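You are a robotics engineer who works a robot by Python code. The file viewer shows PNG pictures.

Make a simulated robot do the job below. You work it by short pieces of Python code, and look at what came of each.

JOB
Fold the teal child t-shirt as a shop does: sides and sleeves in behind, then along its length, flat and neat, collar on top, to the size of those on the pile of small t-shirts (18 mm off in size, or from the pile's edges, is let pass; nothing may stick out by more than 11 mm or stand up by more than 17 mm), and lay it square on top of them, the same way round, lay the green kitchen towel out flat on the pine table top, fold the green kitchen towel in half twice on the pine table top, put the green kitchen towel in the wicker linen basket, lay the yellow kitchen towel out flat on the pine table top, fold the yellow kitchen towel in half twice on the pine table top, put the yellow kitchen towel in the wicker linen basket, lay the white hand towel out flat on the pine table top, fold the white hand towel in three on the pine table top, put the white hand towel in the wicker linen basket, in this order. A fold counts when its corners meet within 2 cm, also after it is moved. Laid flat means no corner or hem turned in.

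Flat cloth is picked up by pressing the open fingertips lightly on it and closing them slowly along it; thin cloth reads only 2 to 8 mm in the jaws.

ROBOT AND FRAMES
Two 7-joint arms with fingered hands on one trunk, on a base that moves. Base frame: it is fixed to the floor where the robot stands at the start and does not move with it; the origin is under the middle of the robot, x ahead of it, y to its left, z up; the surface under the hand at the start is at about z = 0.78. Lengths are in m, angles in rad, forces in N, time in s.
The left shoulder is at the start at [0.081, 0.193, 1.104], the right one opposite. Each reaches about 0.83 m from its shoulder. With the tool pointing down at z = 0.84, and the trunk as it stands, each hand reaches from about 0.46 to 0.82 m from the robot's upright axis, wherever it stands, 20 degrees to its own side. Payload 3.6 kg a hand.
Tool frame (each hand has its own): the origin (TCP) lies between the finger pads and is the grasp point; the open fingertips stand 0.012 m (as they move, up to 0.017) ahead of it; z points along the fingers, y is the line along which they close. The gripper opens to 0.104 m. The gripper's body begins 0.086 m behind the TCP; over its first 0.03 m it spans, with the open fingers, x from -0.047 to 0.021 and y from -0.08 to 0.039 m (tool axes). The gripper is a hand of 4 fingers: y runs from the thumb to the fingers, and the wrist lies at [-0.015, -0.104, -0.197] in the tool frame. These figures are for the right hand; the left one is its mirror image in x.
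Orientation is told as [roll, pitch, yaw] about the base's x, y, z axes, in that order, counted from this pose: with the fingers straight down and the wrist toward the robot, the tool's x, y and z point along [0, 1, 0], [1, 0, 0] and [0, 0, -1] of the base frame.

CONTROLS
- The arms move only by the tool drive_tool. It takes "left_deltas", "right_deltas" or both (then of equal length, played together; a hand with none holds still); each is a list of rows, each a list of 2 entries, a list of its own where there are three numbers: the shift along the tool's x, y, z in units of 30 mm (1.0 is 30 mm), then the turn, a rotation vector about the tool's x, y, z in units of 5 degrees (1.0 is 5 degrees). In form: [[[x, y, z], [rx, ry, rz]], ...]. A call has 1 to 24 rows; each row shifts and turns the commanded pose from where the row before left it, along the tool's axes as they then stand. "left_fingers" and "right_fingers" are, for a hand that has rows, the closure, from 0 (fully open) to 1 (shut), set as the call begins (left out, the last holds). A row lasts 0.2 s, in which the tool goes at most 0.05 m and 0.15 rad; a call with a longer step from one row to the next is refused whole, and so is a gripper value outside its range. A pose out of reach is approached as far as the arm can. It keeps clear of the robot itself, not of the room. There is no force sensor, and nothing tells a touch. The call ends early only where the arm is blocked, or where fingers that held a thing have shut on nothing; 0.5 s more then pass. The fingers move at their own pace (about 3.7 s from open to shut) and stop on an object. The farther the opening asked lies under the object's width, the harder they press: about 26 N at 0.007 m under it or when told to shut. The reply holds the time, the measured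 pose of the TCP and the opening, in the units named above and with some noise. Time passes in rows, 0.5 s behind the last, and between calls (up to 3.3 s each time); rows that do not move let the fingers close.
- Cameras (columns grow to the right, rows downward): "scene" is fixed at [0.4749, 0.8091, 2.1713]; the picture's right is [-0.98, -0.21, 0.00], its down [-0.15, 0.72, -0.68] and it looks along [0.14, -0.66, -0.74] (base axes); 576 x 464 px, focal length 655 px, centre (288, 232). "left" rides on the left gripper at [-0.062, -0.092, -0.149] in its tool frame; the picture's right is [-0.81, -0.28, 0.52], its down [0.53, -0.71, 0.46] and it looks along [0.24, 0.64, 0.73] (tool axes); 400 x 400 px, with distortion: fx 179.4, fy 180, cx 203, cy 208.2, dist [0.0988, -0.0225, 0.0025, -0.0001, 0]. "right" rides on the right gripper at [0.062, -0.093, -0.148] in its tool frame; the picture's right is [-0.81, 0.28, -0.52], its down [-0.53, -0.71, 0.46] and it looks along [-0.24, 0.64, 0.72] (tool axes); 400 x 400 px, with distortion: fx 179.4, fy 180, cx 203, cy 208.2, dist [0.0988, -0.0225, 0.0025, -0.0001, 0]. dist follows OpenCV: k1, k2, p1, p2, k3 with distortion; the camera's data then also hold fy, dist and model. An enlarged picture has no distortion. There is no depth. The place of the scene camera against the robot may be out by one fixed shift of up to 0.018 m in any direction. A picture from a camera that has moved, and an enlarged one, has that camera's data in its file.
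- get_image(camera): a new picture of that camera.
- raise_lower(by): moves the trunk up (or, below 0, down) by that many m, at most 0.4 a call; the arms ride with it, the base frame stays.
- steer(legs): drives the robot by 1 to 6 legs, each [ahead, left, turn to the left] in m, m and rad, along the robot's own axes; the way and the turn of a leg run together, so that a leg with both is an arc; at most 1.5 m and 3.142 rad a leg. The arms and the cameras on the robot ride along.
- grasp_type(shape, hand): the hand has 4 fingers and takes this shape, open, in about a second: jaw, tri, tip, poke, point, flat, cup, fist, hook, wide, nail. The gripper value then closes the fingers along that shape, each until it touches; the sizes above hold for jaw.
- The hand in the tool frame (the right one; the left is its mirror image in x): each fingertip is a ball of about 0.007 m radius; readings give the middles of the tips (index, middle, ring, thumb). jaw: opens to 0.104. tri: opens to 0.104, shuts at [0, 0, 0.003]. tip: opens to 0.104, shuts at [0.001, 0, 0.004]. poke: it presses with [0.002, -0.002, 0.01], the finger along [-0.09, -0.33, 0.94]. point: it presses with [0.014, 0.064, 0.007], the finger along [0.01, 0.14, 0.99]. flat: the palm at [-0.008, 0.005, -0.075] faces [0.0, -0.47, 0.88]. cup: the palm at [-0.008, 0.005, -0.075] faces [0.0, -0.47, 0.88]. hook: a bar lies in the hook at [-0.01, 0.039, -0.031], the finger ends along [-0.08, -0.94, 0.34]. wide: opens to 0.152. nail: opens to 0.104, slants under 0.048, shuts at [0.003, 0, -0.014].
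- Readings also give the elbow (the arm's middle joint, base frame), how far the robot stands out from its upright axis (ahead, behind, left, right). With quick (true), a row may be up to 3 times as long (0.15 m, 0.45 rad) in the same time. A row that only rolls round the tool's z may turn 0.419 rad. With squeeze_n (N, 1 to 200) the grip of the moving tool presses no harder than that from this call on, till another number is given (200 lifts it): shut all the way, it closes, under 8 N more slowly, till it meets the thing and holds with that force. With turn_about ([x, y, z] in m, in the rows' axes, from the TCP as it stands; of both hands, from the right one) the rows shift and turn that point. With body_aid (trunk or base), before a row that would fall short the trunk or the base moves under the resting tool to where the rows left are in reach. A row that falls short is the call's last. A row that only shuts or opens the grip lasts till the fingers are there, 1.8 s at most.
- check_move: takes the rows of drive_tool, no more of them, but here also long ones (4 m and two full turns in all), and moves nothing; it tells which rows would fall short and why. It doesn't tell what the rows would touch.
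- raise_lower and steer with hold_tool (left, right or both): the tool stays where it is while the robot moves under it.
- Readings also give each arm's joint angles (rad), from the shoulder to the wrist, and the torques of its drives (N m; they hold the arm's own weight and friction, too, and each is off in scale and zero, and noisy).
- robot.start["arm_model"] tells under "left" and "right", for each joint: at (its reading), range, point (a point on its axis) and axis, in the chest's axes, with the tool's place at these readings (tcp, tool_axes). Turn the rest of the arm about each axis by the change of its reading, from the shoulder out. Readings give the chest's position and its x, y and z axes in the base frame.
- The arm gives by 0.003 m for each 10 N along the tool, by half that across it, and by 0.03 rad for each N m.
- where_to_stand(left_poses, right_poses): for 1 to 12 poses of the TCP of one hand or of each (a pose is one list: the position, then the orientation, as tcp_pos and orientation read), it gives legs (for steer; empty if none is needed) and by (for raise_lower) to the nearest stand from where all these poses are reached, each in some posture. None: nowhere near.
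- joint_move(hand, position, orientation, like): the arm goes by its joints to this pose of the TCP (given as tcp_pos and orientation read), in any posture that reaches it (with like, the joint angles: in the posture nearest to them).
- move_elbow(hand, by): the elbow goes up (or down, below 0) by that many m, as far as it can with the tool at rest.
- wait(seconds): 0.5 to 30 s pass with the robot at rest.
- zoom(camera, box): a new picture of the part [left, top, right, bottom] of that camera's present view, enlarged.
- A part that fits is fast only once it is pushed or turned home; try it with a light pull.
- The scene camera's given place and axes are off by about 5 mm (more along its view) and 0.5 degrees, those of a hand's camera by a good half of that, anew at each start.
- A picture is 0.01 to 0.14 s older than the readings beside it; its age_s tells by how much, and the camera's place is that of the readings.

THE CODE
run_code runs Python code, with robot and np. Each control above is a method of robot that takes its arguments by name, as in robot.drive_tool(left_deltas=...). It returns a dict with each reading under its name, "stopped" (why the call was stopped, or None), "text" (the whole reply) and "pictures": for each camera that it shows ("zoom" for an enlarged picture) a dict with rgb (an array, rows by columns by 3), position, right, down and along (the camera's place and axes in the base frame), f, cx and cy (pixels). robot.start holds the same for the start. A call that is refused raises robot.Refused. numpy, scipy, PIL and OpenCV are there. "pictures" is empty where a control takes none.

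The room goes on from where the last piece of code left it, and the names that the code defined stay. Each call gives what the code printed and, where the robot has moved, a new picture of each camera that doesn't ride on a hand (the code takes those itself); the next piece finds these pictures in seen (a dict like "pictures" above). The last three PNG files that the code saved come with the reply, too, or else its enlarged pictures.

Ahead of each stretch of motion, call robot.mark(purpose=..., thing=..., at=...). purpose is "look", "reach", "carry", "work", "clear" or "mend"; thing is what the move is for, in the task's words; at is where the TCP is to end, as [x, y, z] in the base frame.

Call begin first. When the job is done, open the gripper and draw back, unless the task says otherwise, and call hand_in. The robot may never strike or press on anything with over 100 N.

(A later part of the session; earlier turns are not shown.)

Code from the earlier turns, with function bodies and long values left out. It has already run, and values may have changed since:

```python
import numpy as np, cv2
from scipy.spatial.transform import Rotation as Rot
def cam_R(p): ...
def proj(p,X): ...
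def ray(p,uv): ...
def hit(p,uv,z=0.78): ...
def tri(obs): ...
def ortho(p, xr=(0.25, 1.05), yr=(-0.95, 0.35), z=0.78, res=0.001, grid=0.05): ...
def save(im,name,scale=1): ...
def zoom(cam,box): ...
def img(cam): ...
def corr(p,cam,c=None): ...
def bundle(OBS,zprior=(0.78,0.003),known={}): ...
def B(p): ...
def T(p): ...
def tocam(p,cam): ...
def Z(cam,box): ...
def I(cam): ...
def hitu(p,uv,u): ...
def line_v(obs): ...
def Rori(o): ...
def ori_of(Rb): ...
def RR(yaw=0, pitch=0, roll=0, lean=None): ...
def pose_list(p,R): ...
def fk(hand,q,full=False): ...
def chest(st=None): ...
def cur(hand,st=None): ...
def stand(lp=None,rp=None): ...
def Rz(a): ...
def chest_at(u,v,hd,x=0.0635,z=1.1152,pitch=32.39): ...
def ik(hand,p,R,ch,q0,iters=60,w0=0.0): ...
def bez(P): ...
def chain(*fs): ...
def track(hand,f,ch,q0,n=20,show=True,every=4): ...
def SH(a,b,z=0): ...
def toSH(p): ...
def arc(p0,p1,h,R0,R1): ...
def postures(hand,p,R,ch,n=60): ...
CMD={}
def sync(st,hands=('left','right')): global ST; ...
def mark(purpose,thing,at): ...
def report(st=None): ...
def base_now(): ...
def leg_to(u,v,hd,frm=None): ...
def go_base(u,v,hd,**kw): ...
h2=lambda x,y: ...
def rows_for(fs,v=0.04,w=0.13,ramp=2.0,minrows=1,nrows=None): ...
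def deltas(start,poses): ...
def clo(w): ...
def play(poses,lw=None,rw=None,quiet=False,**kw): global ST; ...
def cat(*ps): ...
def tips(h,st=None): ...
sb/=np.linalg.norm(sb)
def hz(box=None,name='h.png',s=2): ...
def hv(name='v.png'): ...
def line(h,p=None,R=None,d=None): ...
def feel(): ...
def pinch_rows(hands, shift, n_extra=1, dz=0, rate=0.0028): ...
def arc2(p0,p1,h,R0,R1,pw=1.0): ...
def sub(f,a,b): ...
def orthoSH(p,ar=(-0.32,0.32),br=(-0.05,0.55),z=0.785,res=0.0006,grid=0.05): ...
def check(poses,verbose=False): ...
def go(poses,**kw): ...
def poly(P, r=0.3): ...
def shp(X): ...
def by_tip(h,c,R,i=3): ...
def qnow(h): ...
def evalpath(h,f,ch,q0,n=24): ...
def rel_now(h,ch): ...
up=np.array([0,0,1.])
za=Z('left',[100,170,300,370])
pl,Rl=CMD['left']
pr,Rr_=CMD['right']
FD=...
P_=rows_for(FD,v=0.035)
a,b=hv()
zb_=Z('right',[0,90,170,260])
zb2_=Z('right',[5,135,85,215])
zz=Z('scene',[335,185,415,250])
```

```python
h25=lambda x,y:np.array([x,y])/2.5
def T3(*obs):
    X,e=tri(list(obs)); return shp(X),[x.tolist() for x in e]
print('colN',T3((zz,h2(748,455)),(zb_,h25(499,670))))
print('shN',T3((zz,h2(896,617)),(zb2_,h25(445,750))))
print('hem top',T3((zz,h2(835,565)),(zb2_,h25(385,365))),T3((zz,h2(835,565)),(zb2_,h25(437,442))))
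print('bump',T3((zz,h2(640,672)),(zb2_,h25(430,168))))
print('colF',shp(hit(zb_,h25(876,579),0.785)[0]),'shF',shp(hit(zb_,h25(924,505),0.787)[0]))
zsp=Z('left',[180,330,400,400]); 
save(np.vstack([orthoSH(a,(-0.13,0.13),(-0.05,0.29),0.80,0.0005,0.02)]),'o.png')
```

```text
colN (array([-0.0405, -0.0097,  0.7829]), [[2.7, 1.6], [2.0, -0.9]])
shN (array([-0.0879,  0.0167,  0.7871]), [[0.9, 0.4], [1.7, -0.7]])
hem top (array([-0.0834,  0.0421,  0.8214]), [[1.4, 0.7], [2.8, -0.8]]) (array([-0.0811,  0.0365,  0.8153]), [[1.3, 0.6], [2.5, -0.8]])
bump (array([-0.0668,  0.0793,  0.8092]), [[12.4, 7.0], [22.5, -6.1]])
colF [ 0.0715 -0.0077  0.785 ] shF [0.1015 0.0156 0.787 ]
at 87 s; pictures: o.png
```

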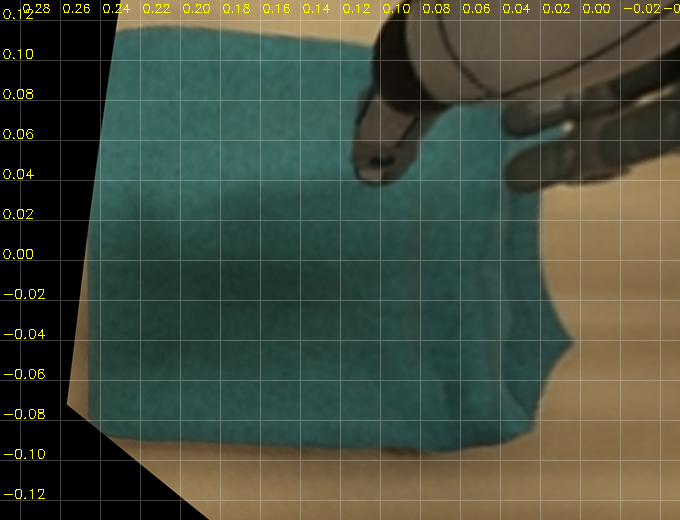

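```python
def RP(h,pitch,yaw=8,lean=10):
    s=1 if h=='right' else -1
    return Rot.from_euler('y',-pitch,degrees=True).as_matrix()@RR(s*yaw,0,s*lean)
QL=np.array([1.7,0.9,-1.3,1.9,0.6,-1.1,1.1])
for bu,bv in[(0.016,-0.10),(-0.04,-0.10)]:
    ch=chest_at(bu,bv,0)
    for h,s in(('left',1),('right',-1)):
        v=-0.13+s*0.068
        f=poly([([0.55,v,0.90],RP(h,0)),([0.35,v,0.86],RP(h,45)),([0.35,v,0.795],RP(h,50)),([0.40,v,0.795],RP(h,50)),([0.52,v,0.95],RP(h,25)),([0.60,v,1.09],RP(h,5))])
        q,w,m,ms,o=evalpath(h,f,ch,QL,40); print(bu,h,w,m,ms,'clamp q',o[20][0].round(2),'elbow',o[20][1][3].round(2),'wr',o[20][1][5].round(2))
for bu,bv,hd in[(0.30,-0.25,-20),(0.33,-0.28,-15),(0.33,-0.25,-25)]:
    ch=chest_at(bu,bv,hd)
    for h,s in(('left',1),('right',-1)):
        v=-0.577+s*0.068
        f=poly([([0.68,v,1.10],RP(h,10)),([0.935,v,0.88],RP(h,0)),([0.975,v,0.87],RP(h,10))])
        q,w,m,ms,o=evalpath(h,f,ch,[1.6,0.6,-0.8,1.9,0.6,-1.3,0.8],20); print(bu,bv,hd,h,w,m,ms,'elbow',o[0][1][3].round(2),o[-1][1][3].round(2),'wr',o[-1][1][5].round(2),o[-1][0].round(2))
```

```text
0.016 left 0.049 0.02 (np.float64(0.08), 4) clamp q [ 1.5   0.56 -2.3   2.36 -1.02 -1.9   1.8 ] elbow [0.31 0.24 0.93] wr [0.17 0.   0.84]
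0.016 right 0.068 0.02 (np.float64(0.08), 4) clamp q [ 0.05  0.75 -0.69  2.41 -1.37 -0.73  1.57] elbow [-0.   -0.49  0.88] wr [ 0.17 -0.26  0.84]
-0.04 left 0.019 0.02 (np.float64(0.12), 4) clamp q [ 1.41  0.7  -2.01  2.28 -0.96 -1.6   1.78] elbow [0.22 0.27 0.93] wr [0.17 0.   0.84]
-0.04 right 0.035 0.02 (np.float64(0.1), 4) clamp q [ 0.4   0.84 -0.87  2.33 -1.15 -0.86  1.56] elbow [ 0.02 -0.51  0.88] wr [ 0.17 -0.26  0.84]
0.3 -0.25 -20 left 0.0 0.03 (np.float64(0.0), 6) elbow [ 0.71 -0.21  1.21] [ 0.74 -0.18  1.07] wr [ 0.85 -0.45  1.04] [ 2.02  0.18 -1.58  1.13  0.71 -1.1   1.42]
0.3 -0.25 -20 right 0.0 0.21 (np.float64(1.0), 4) elbow [ 0.35 -0.77  1.07] [ 0.57 -0.62  1.04] wr [ 0.85 -0.71  1.04] [ 1.85  0.25 -0.74  0.51  1.27 -0.97 -0.49]
0.33 -0.28 -15 left 0.0 0.04 (np.float64(0.0), 6) elbow [ 0.73 -0.22  1.23] [ 0.76 -0.17  1.08] wr [ 0.85 -0.45  1.04] [ 2.05  0.18 -1.65  1.29  0.72 -1.13  1.51]
0.33 -0.28 -15 right 0.0 0.37 (np.float64(0.0), 4) elbow [ 0.35 -0.8   1.09] [ 0.56 -0.69  0.99] wr [ 0.85 -0.71  1.04] [ 1.62  0.54 -0.71  1.12  1.14 -1.03 -0.12]
0.33 -0.25 -25 left 0.0 0.04 (np.float64(0.0), 6) elbow [ 0.74 -0.23  1.24] [ 0.79 -0.17  1.09] wr [ 0.85 -0.45  1.04] [ 2.1   0.35 -1.72  1.39  0.73 -1.17  1.63]
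0.33 -0.25 -25 right 0.0 0.39 (np.float64(1.0), 4) elbow [ 0.36 -0.77  1.07] [ 0.57 -0.63  1.02] wr [ 0.85 -0.71  1.04] [ 1.8   0.25 -0.79  0.69  1.25 -0.98 -0.39]
at 87 s; pictures: none, as the robot has not moved
```

```python
mark('work','teal child t-shirt',SH(-0.073,0.063,0.80))
FD=dict(left=bez([CMD['left'],(SH(-0.073,0.085,0.885),RR(-90,0)),(SH(-0.073,0.078,0.84),RR(-90,0)),(SH(-0.073,0.063,0.803),RR(-90,0))]))
st=go(cat(rows_for(FD,v=0.02),dict(left=[(SH(-0.073,0.062,0.7985),RR(-90,0))]*2))); feel()
zb_=Z('right',[0,90,170,260]); save(zb_['rgb'],'a.png',2)
```

```text
l [ 0.6086 -0.2825  0.8   ] d [-1.   0.4  1.5] ang 0.3 w 0.03 q [ 1.89  0.07 -1.64  1.61  1.32 -0.86 -0.01] el [0.59 0.11 1.02]
r [ 0.6783 -0.4999  0.9301] d [-1.7  0.1  0.1] ang 0.1 w 0.0304 q [ 1.7   1.58 -1.07  1.71  1.91 -1.07 -0.55] el [ 0.31 -0.58  1.11]
base [ 0.206 -0.075] -0.3 chest [ 0.271 -0.076  1.115] t 89.8
l tips [[-5.7, 20.2, 3.9], [11.2, 22.1, 3.7], [27.9, 22.3, -0.5], [-0.1, -23.3, 2.7]] tq [14.04, -1.6, 5.47, 1.61, 0.14, 0.42, 0.07] tipz [0.789  0.7893 0.7935 0.7904]
r tips [[5.9, 22.2, 3.8], [-11.2, 22.1, 4.9], [-27.1, 21.9, 0.5], [-0.2, -23.1, 3.0]] tq [5.99, 5.17, 5.6, 0.74, 0.39, 0.55, 0.08] tipz [0.9193 0.9182 0.9226 0.9201]
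at 90 s; pictures: scene, a.png
```

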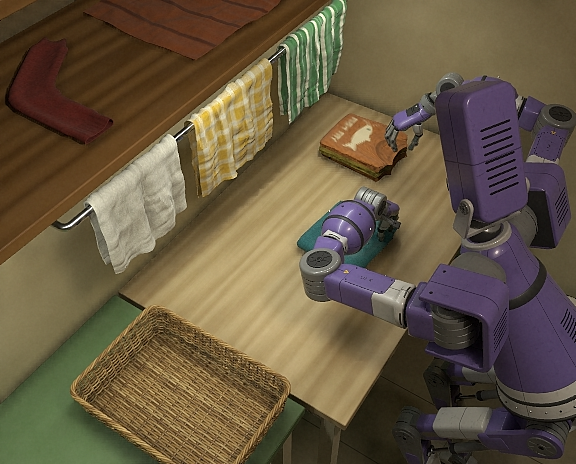

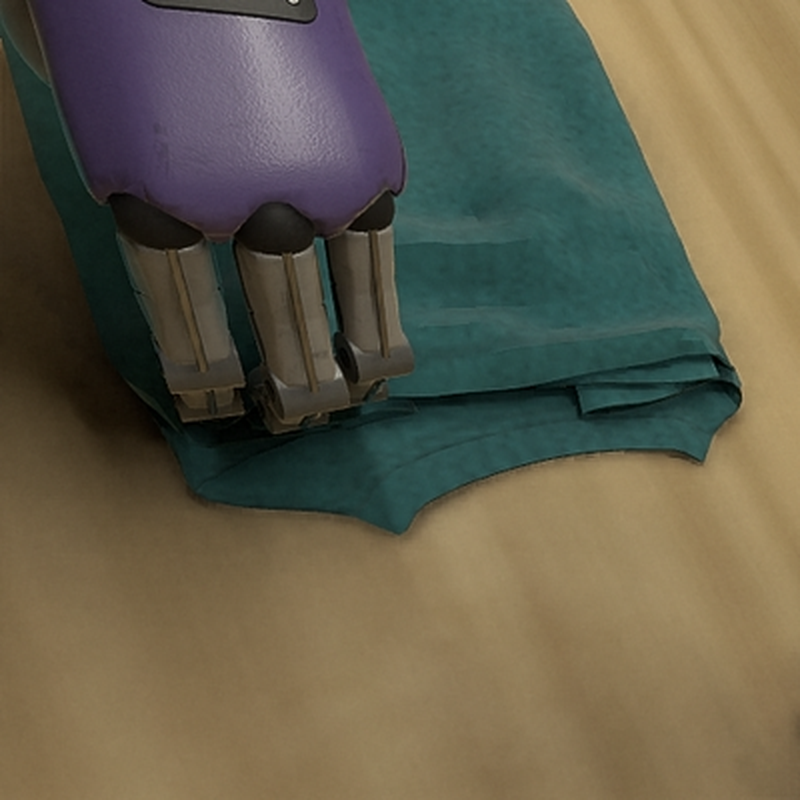

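```python
mark('reach','teal child t-shirt',SH(0.006,0.125,0.80))
st=go(rows_for(dict(left=bez([CMD['left'],(SH(-0.073,0.062,0.85),RR(-90)),(SH(-0.04,0.09,0.855),RR(-91))])),v=0.03,ramp=1),quiet=True)
C0=SH(0.006,0.125,0.845)
st=go(rows_for(dict(left=line('left',C0,RR(-92.5))),v=0.03,minrows=11),lw=0.104); feel()
zb_=Z('right',[0,90,170,260]); save(zb_['rgb'],'a.png',2)
```

```text
l [ 0.6894 -0.2219  0.8455] d [-1.2  0.6  0.5] ang 0.3 w 0.0967 q [ 1.94  0.2  -1.5   1.47  1.62 -0.98 -0.42] el [0.6  0.15 1.04]
r [ 0.6785 -0.5001  0.93  ] d [-1.5 -0.1  0. ] ang 0.1 w 0.0304 q [ 1.7   1.58 -1.07  1.71  1.91 -1.07 -0.55] el [ 0.31 -0.58  1.11]
base [ 0.206 -0.075] -0.3 chest [ 0.271 -0.076  1.114] t 93.6
l tips [[-5.8, 59.4, 3.4], [10.6, 58.5, 4.3], [27.8, 60.1, 0.7], [0.7, -60.2, 2.4]] tq [16.2, -0.46, 6.68, 1.3, 0.48, 0.59, 0.08] tipz [0.835  0.8341 0.8378 0.8362]
r tips [[5.9, 22.2, 3.8], [-11.2, 22.1, 4.9], [-27.1, 21.9, 0.5], [-0.2, -23.1, 3.0]] tq [6.21, 5.28, 5.64, 0.83, 0.34, 0.52, 0.11] tipz [0.9192 0.9181 0.9225 0.92  ]
at 94 s; pictures: scene, a.png
```

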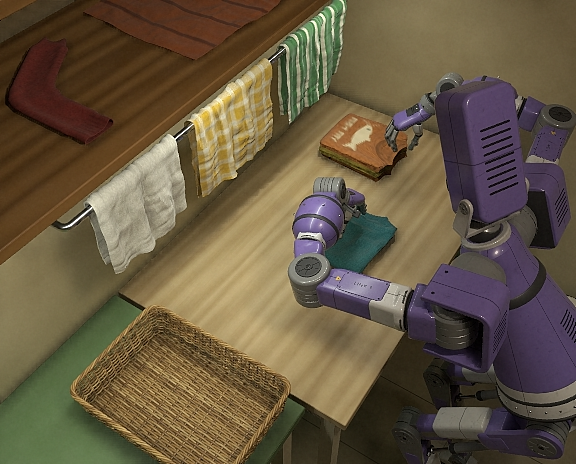

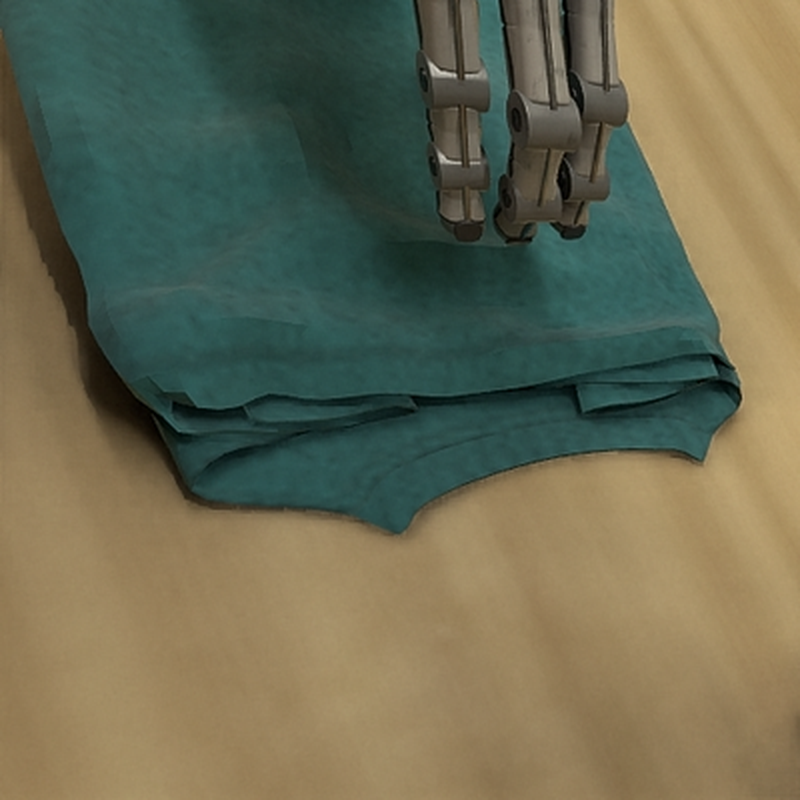

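```python
C1=SH(0.006,0.125,0.7962)
st=go(rows_for(dict(left=line('left',C1,RR(-92.5,-1.2))),v=0.014,ramp=1.5)); feel()
zb_=Z('right',[0,70,190,260])
mark('work','teal child t-shirt',[0.70,-0.11,0.797])
f=line('left',[0.70,-0.11,C1[2]],RR(0,-1.2))
P_=rows_for(dict(left=f),v=0.015,w=0.10,ramp=2); print(len(P_['left']))
st=go(P_); feel()
a,b=hv()
zz=Z('scene',[270,180,420,320]); save(zz['rgb'],'s.png',2); save(zb_['rgb'],'a.png',2)
```

```text
l [ 0.6899 -0.2224  0.798 ] d [-0.7  0.1  1.8] ang 0.3 w 0.0967 q [ 1.87  0.18 -1.55  1.41  1.58 -0.92 -0.46] el [0.59 0.14 1.02]
r [ 0.6783 -0.4998  0.9301] d [-1.7  0.2  0.1] ang 0.1 w 0.0304 q [ 1.7   1.58 -1.07  1.71  1.91 -1.07 -0.55] el [ 0.31 -0.58  1.11]
base [ 0.206 -0.075] -0.3 chest [ 0.271 -0.076  1.115] t 98.2
l tips [[-5.8, 59.4, 3.4], [10.6, 58.5, 4.3], [27.8, 60.1, 0.7], [0.0, -59.9, 1.0]] tq [14.81, -0.95, 5.45, 1.83, 0.35, 0.46, 0.05] tipz [0.7866 0.7857 0.7893 0.791 ]
r tips [[5.9, 22.2, 3.8], [-11.2, 22.1, 4.9], [-27.1, 21.9, 0.5], [-0.2, -23.1, 3.0]] tq [6.17, 5.31, 5.7, 1.04, 0.36, 0.46, 0.13] tipz [0.9193 0.9182 0.9226 0.9201]
19
l [ 0.6994 -0.1094  0.7984] d [-0.6  0.6  2.2] ang 0.4 w 0.0944 q [ 1.77  0.35 -1.54  1.93  0.58 -1.6   1.55] el [0.57 0.19 1.  ]
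r [ 0.6782 -0.5     0.9302] d [-1.8  0.   0.2] ang 0.1 w 0.0304 q [ 1.7   1.58 -1.07  1.71  1.91 -1.07 -0.55] el [ 0.31 -0.58  1.11]
base [ 0.206 -0.075] -0.3 chest [ 0.271 -0.076  1.116] t 103.6
l tips [[-5.8, 59.4, 3.4], [10.6, 58.5, 4.3], [27.8, 60.1, 0.7], [-1.2, -54.2, 2.1]] tq [13.62, -0.2, 4.69, 1.45, 0.07, -0.27, 0.05] tipz [0.787  0.7862 0.7898 0.7902]
r tips [[5.9, 22.2, 3.8], [-11.2, 22.1, 4.9], [-27.1, 21.9, 0.5], [-0.2, -23.1, 3.0]] tq [6.19, 5.42, 5.65, 0.86, 0.33, 0.51, 0.1] tipz [0.9194 0.9183 0.9227 0.9202]
at 106 s; pictures: scene, v.png, s.png, a.png
```

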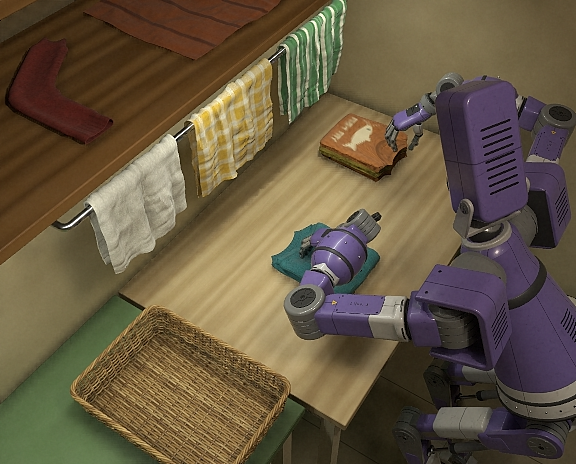

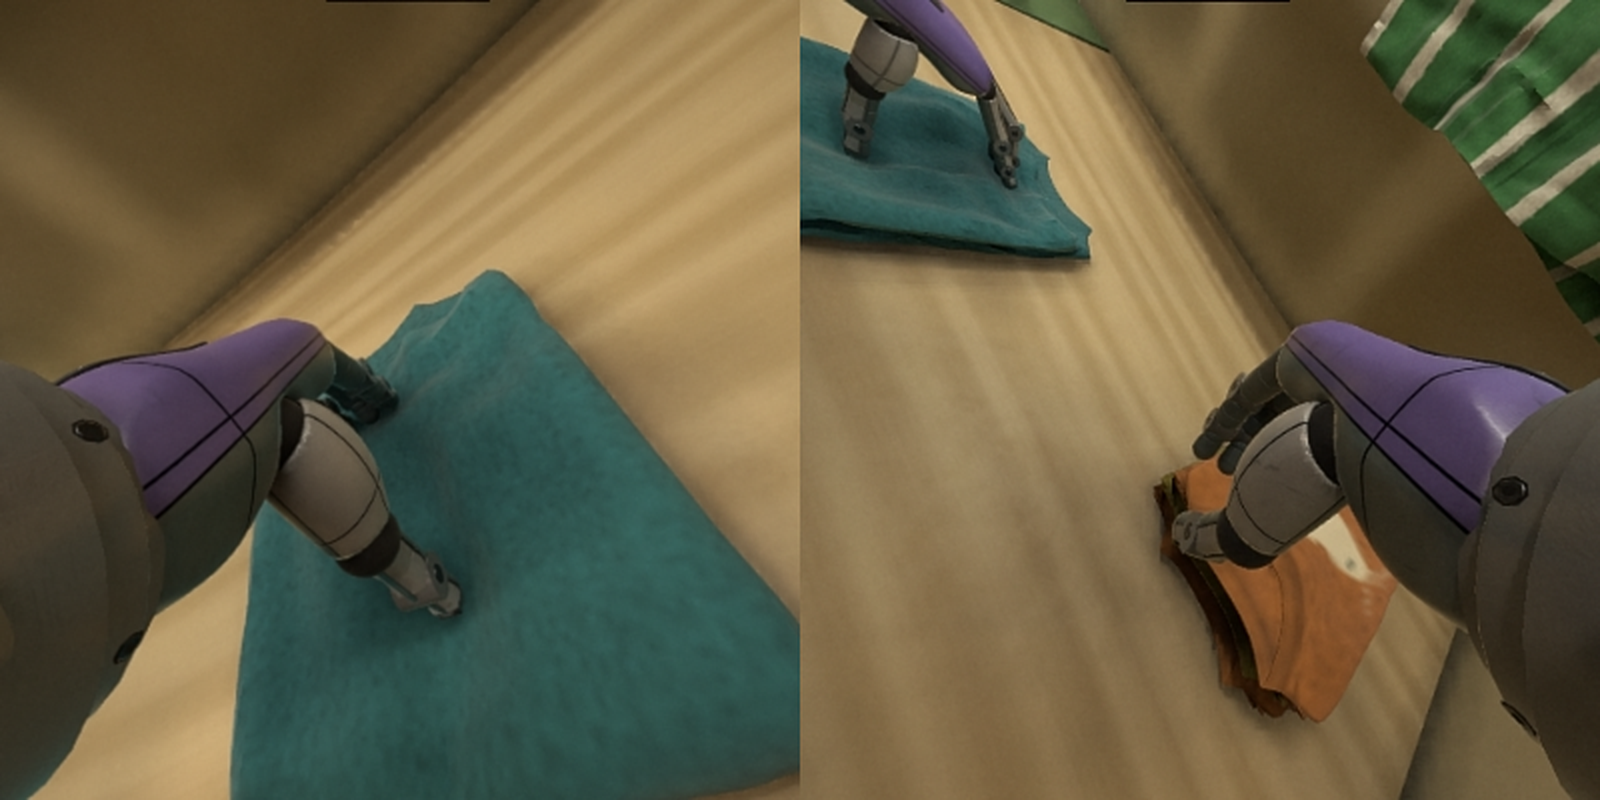

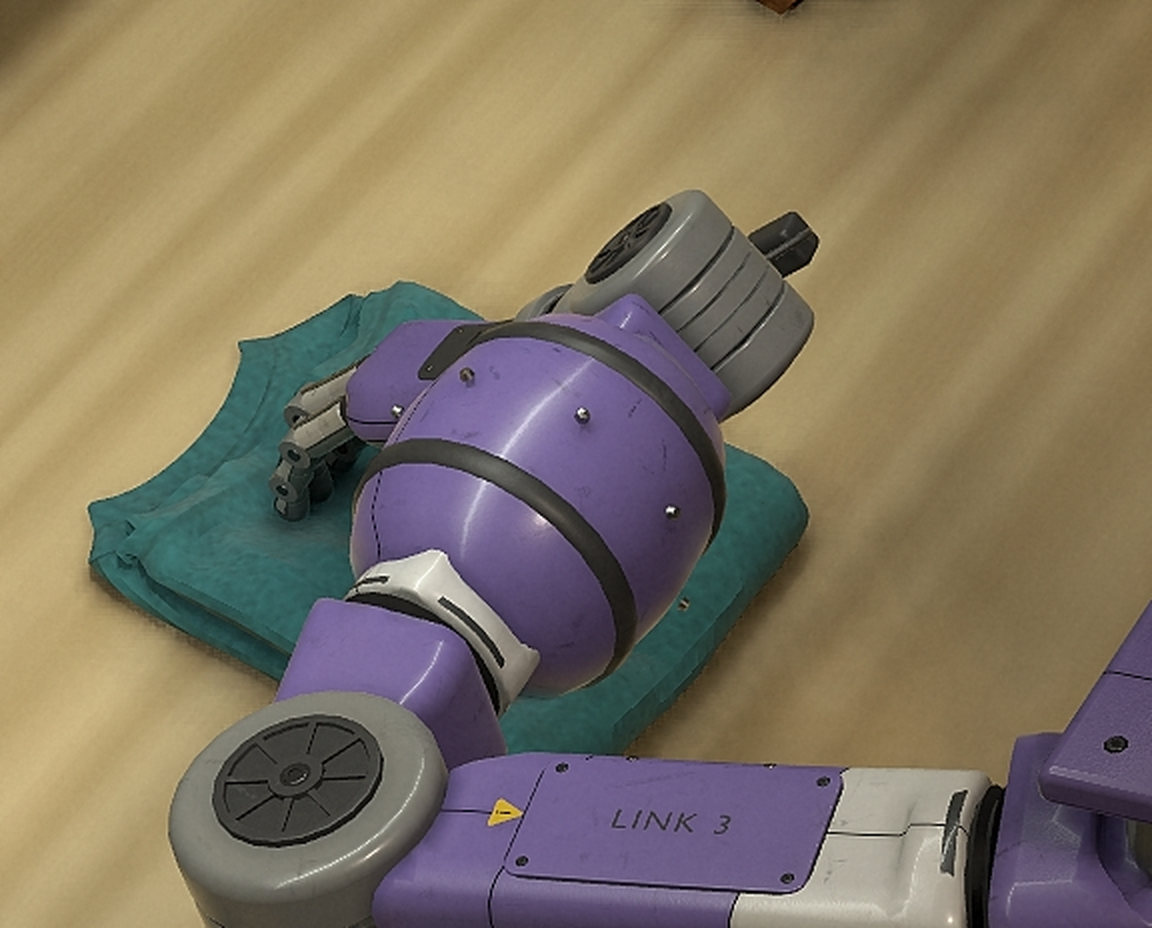

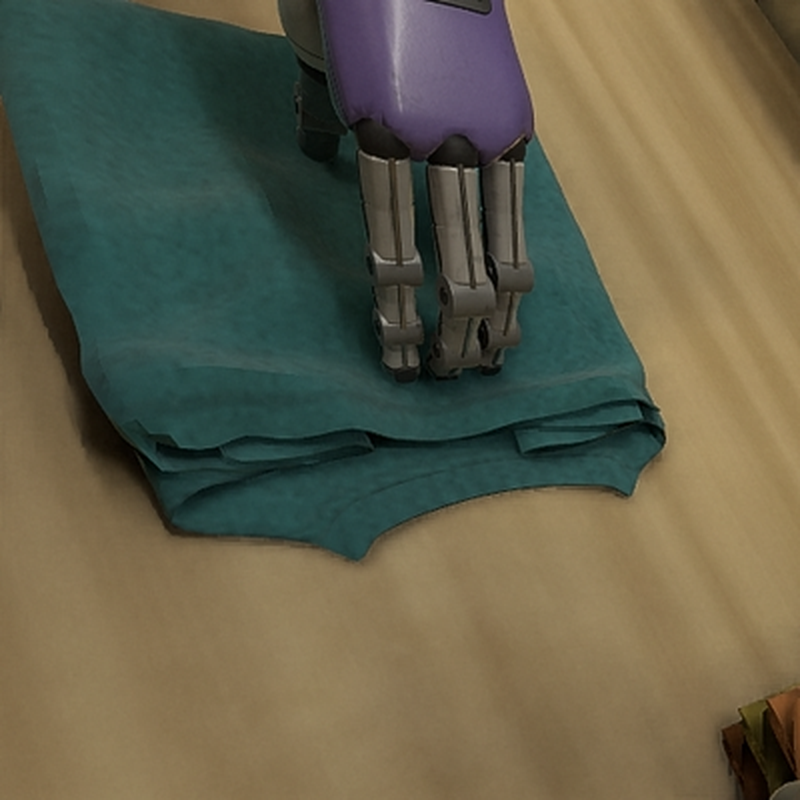

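```python
print([hit(zz,h2(*uv),0.795).round(3) for uv in[(808,520),(630,745)]],[hit(zz,h2(*uv),0.785).round(3) for uv in[(89,503),(240,342)]])
mark('carry','teal child t-shirt',[0.503,-0.125,0.797])
st=go_base(0.206-0.196,-0.09,0); feel()
a,b=hv()
zz=Z('scene',[310,220,460,370]); save(zz['rgb'],'s.png',2)
save(np.hstack([ortho(p,(0.34,0.68),(-0.28,0.02),0.795,0.0005,0.02) for p in(zz,a,b)]),'o.png')
```

```text
[array([[ 0.58 , -0.192,  0.795]]), array([[ 0.584, -0.049,  0.795]])] [array([[ 0.839, -0.043,  0.785]]), array([[ 0.836, -0.155,  0.785]])]
l [ 0.5023 -0.122   0.7981] d [0. 0. 0.] ang 0.0 w 0.1022 q [ 1.77  0.35 -1.54  1.93  0.58 -1.6   1.55] el [0.37 0.18 1.  ]
r [ 0.4832 -0.5125  0.9301] d [0. 0. 0.] ang 0.0 w 0.0304 q [ 1.7   1.58 -1.07  1.71  1.91 -1.07 -0.55] el [ 0.12 -0.6   1.11]
base [ 0.011 -0.091] -0.2 chest [ 0.074 -0.091  1.116] t 112.8
l tips [[-5.8, 59.4, 3.4], [11.0, 58.2, 4.2], [27.8, 60.1, 0.7], [-0.1, -60.5, 1.0]] tq [13.3, -0.61, 4.81, 2.12, 0.08, -0.1, 0.1] tipz [0.7868 0.7861 0.7897 0.7909]
r tips [[5.9, 22.2, 3.8], [-11.2, 22.1, 4.9], [-27.1, 21.9, 0.5], [-0.2, -23.1, 3.0]] tq [6.28, 5.16, 5.64, 0.63, 0.36, 0.48, 0.12] tipz [0.9193 0.9182 0.9226 0.9201]
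at 113 s; pictures: scene, v.png, s.png, o.png
```

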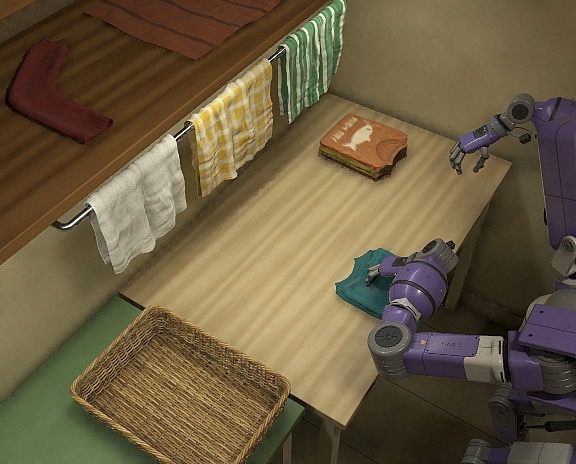

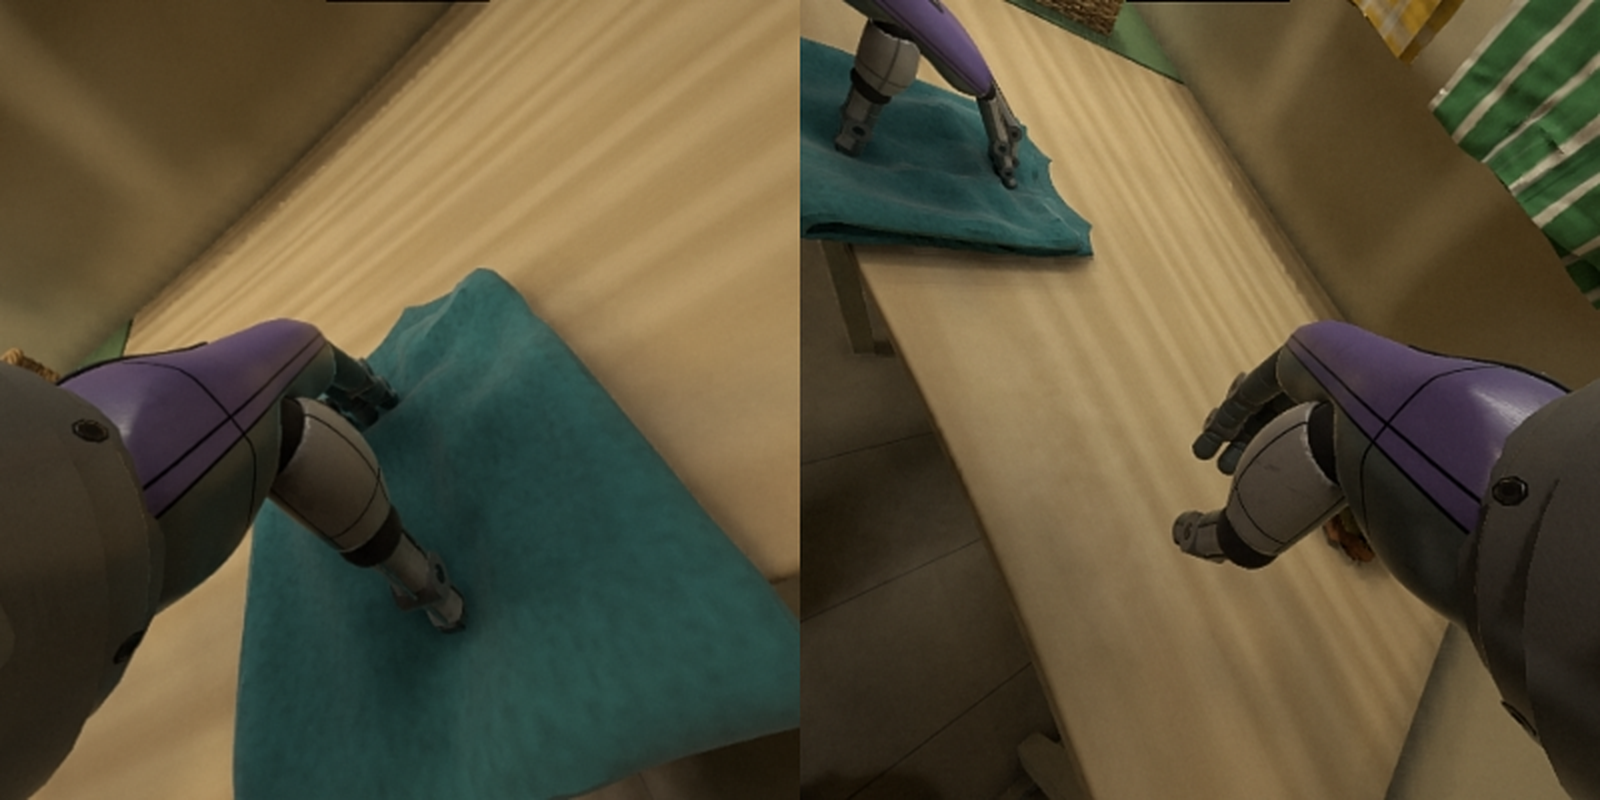

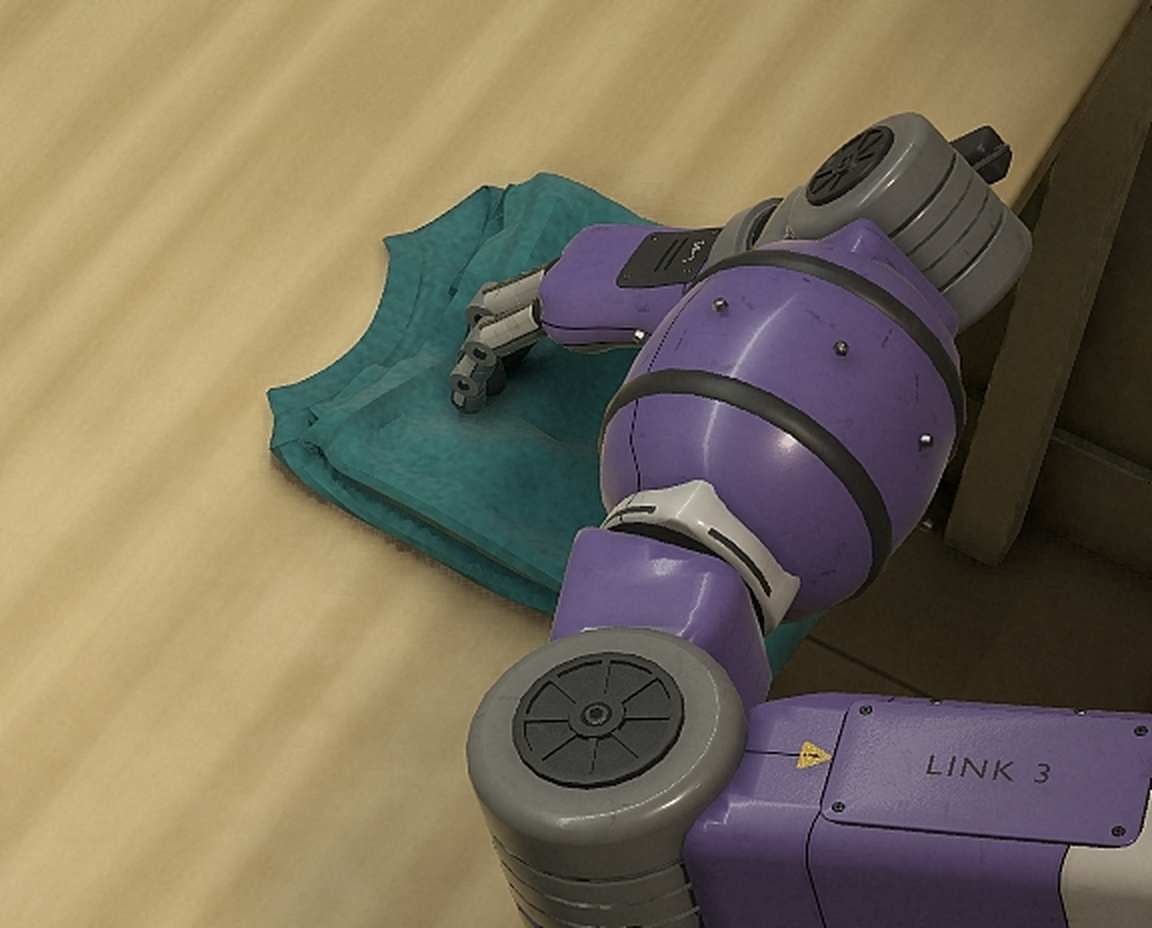

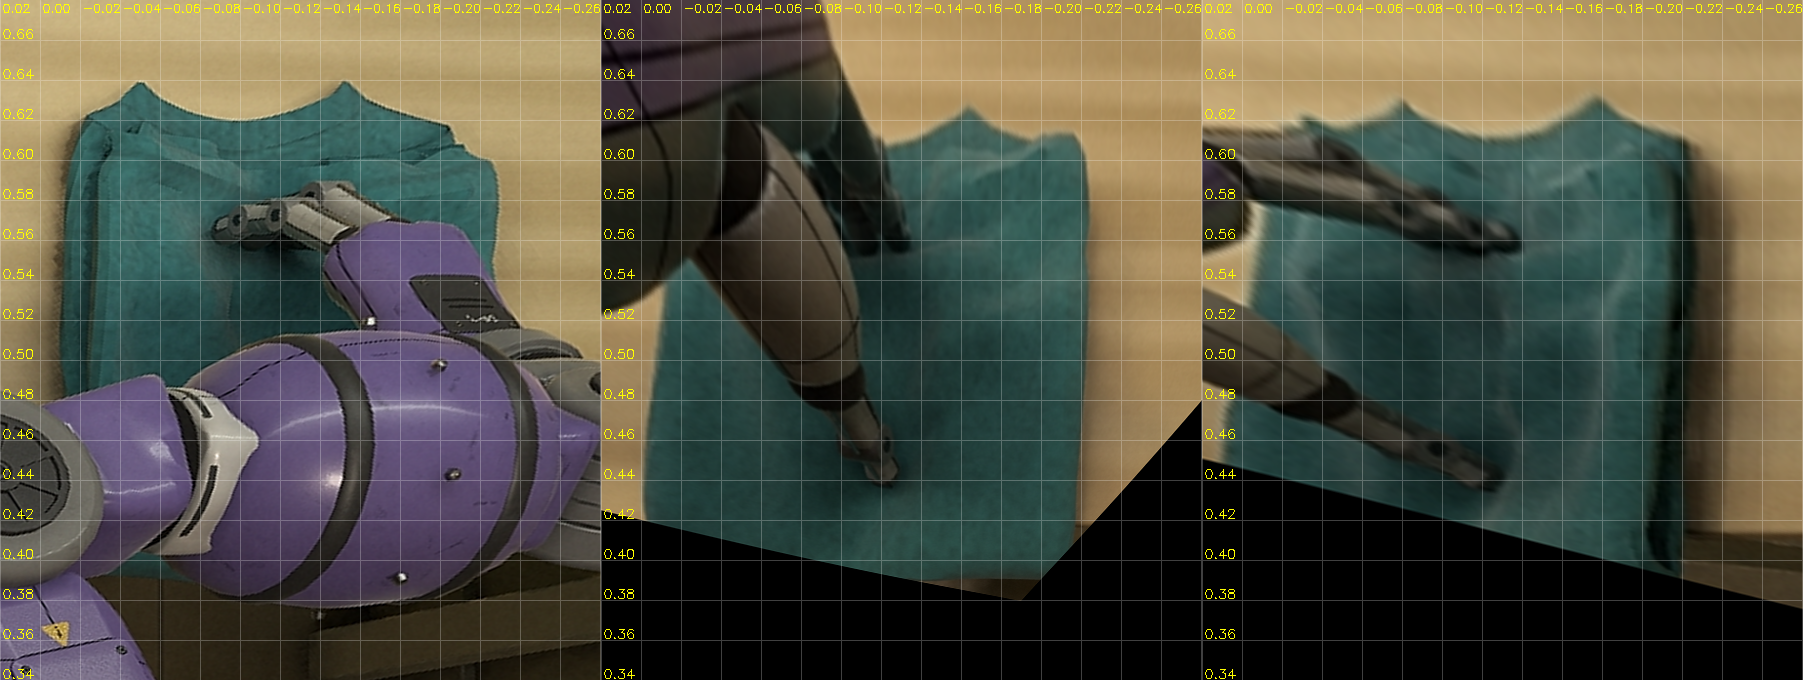

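```python
pl,Rl=CMD['left']; pl=pl-[0,0,0.0018]
st=go(rows_for(dict(left=line('left',pl-[0.011,0,0])),v=0.005,ramp=1),quiet=True)
mark('reach','teal child t-shirt',[0.40,-0.19,0.79])
FD=dict(left=bez([CMD['left'],(CMD['left'][0]+[0,0,0.06],Rl),([0.50,-0.03,0.87],RP('left',12))]),right=bez([CMD['right'],([0.52,-0.23,0.88],RP('right',12))]))
st=go(rows_for(FD,v=0.035),quiet=True)
st=go_base(-0.095,-0.115,0)
a,b=hv()
zz=Z('scene',[310,220,460,370]); save(zz['rgb'],'s.png',2)
save(np.hstack([ortho(p,(0.34,0.68),(-0.28,0.02),0.795,0.0005,0.02) for p in(zz,a,b)]),'o.png')
```

```text
l [ 0.3947 -0.055   0.8697] d [0. 0. 0.] ang 0.0 w 0.1022 q [ 1.77  0.84 -1.44  2.33  0.49 -1.31  1.44] el [0.2  0.29 1.03]
r [ 0.4147 -0.2547  0.8799] d [0. 0. 0.] ang 0.0 w 0.0304 q [ 1.58  1.07 -1.16  2.29  0.64 -1.13  1.17] el [ 0.14 -0.57  1.02]
base [-0.096 -0.115] 0.1 chest [-0.031 -0.115  1.116] t 118.6
at 119 s; pictures: scene, v.png, s.png, o.png
```

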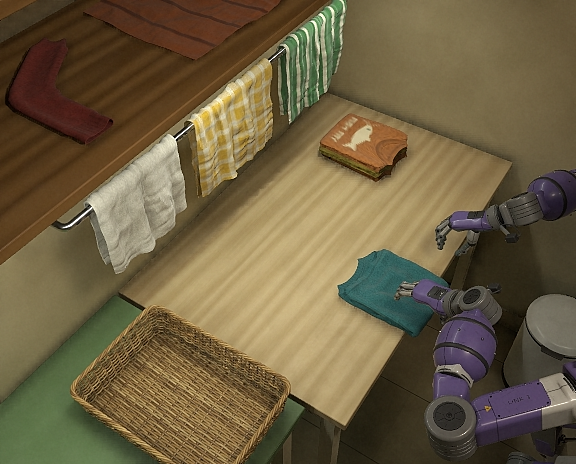

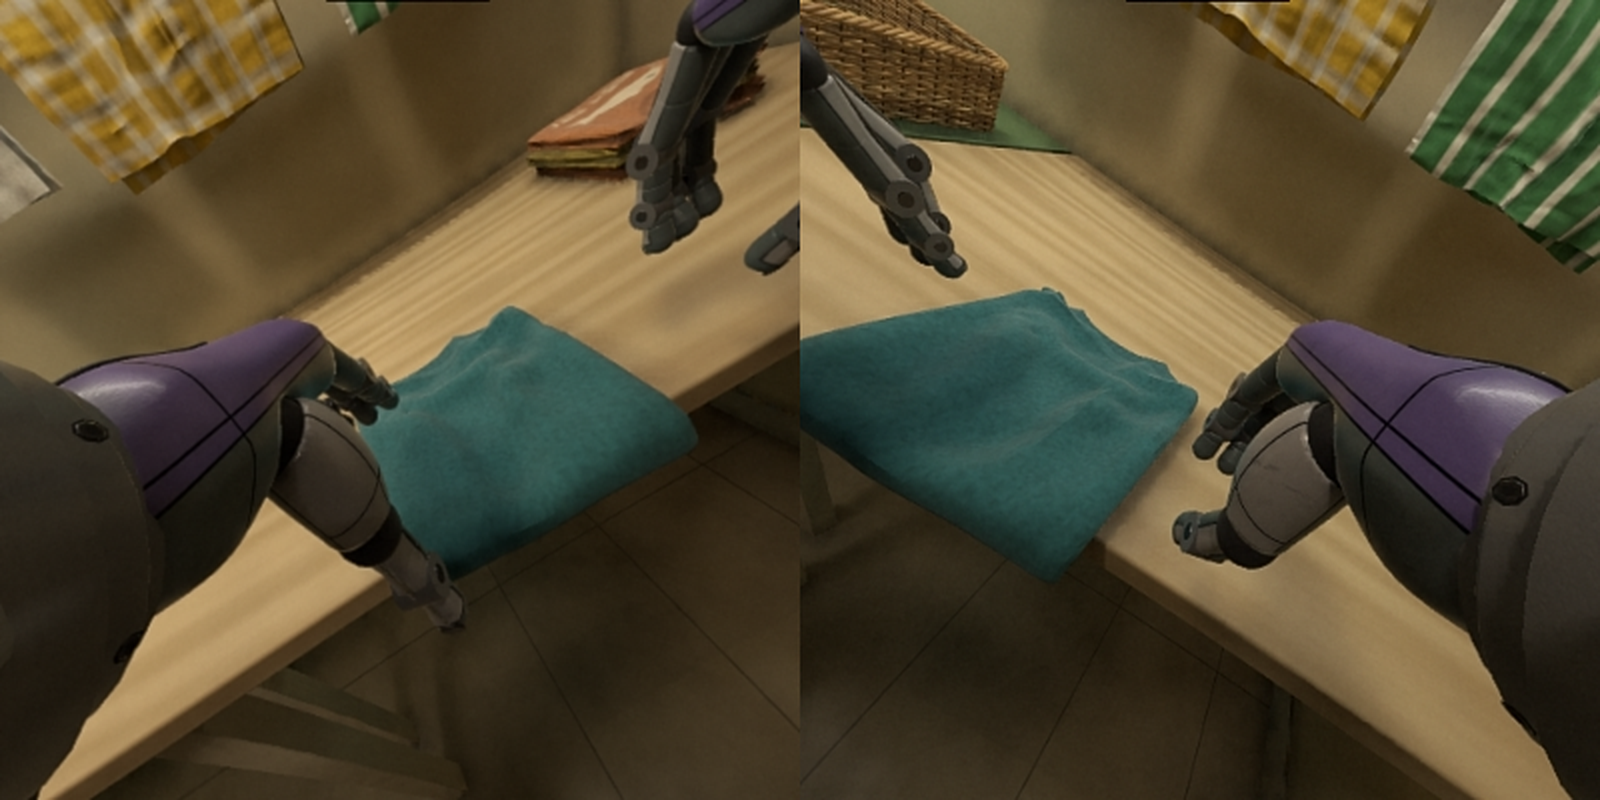

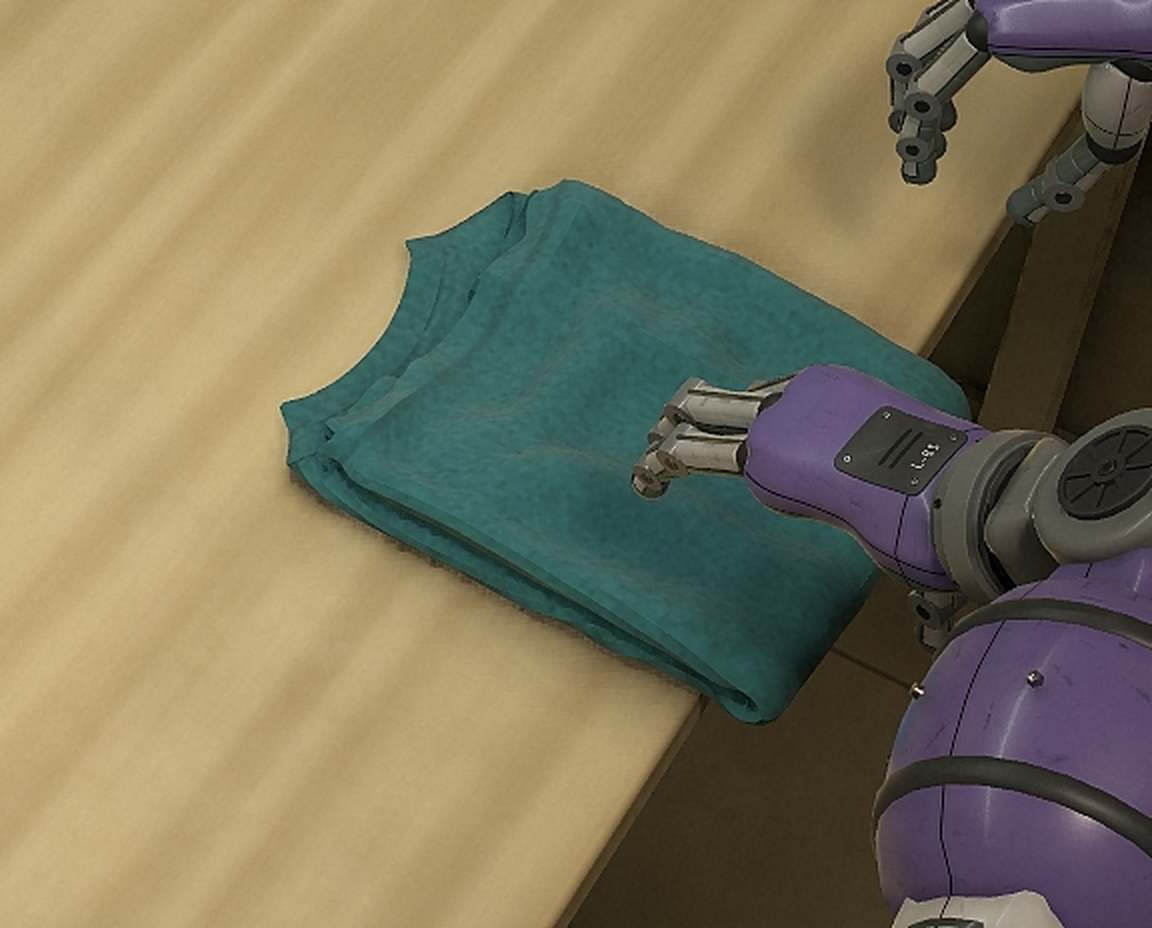

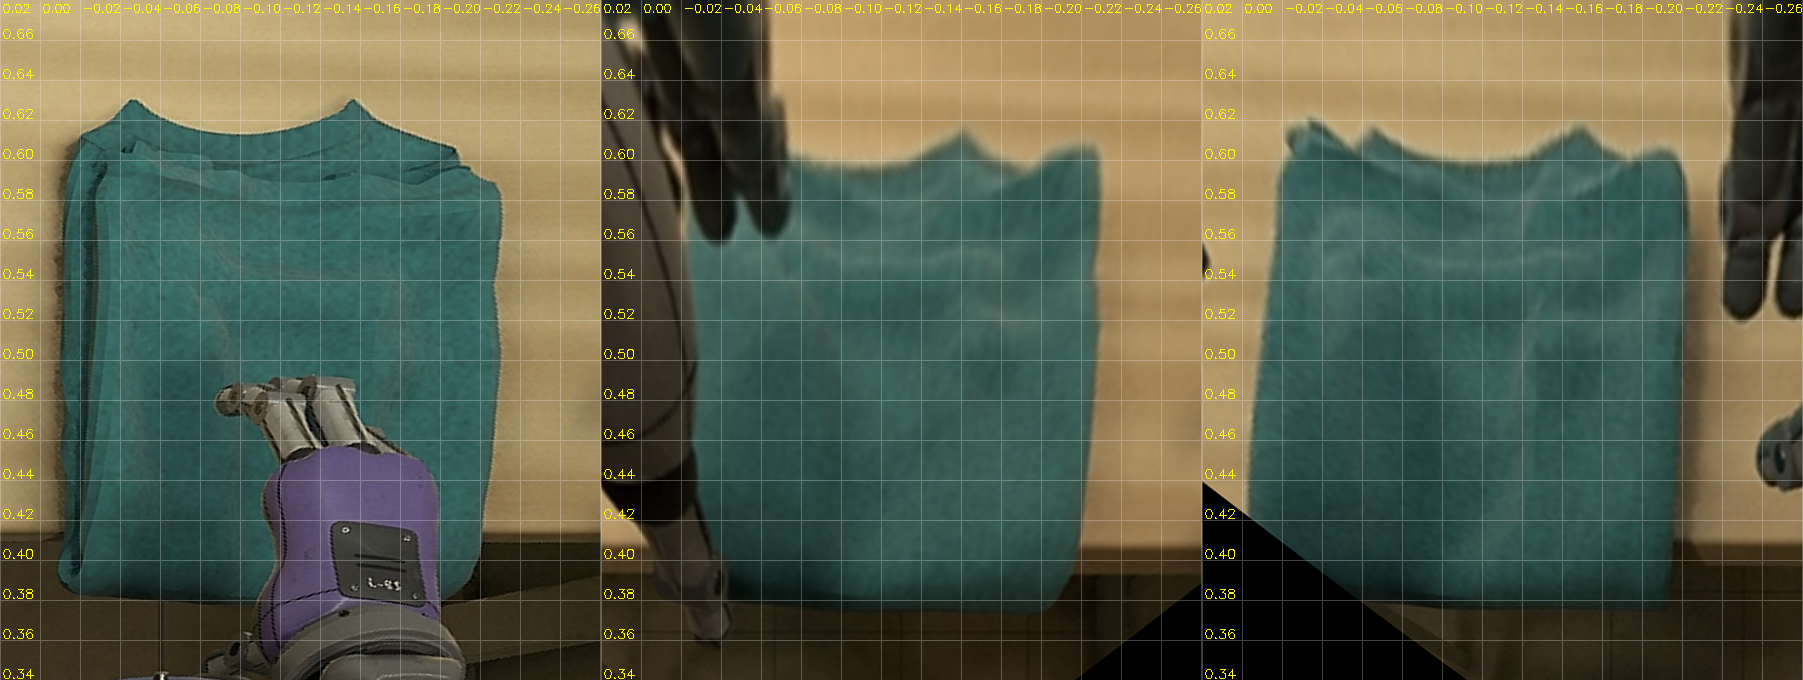

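```python
VC=-0.114; HW=0.066
def mkpre(h):
    s=1 if h=='left' else -1; v=VC+s*HW
    return bez([CMD[h],([0.37,v+s*0.02,0.875],RP(h,35)),([0.335,v,0.81],RP(h,72)),([0.362,v,0.793],RP(h,76))])
P_=rows_for({h:mkpre(h) for h in('left','right')},v=0.03,w=0.12); print(len(P_['left']))
st=go(P_,lw=0.055,rw=0.055); print(tips('left').round(3),tips('right').round(3))
a,b=hv()
zz=Z('scene',[370,250,490,360]); save(zz['rgb'],'s.png',2)
```

```text
12
l [ 0.3622 -0.048   0.7923] d [ 0.2 -0.  -0.7] ang 0.1 w 0.0546 q [ 1.18  0.72 -1.8   1.87 -1.52 -1.49  2.01] el [0.13 0.26 0.9 ]
r [ 0.3611 -0.18    0.7929] d [-0.9  0.  -0.1] ang 0.3 w 0.0538 q [ 0.92  0.72 -1.46  1.87 -1.67 -1.28  2.  ] el [ 0.07 -0.49  0.87]
base [-0.096 -0.116] 0.1 chest [-0.032 -0.115  1.117] t 122.0
[[ 0.373 -0.059  0.824]
 [ 0.376 -0.043  0.826]
 [ 0.377 -0.026  0.828]
 [ 0.357 -0.044  0.758]] [[ 0.371 -0.169  0.824]
 [ 0.375 -0.186  0.825]
 [ 0.375 -0.202  0.829]
 [ 0.355 -0.184  0.759]]
at 122 s; pictures: scene, v.png, s.png
```

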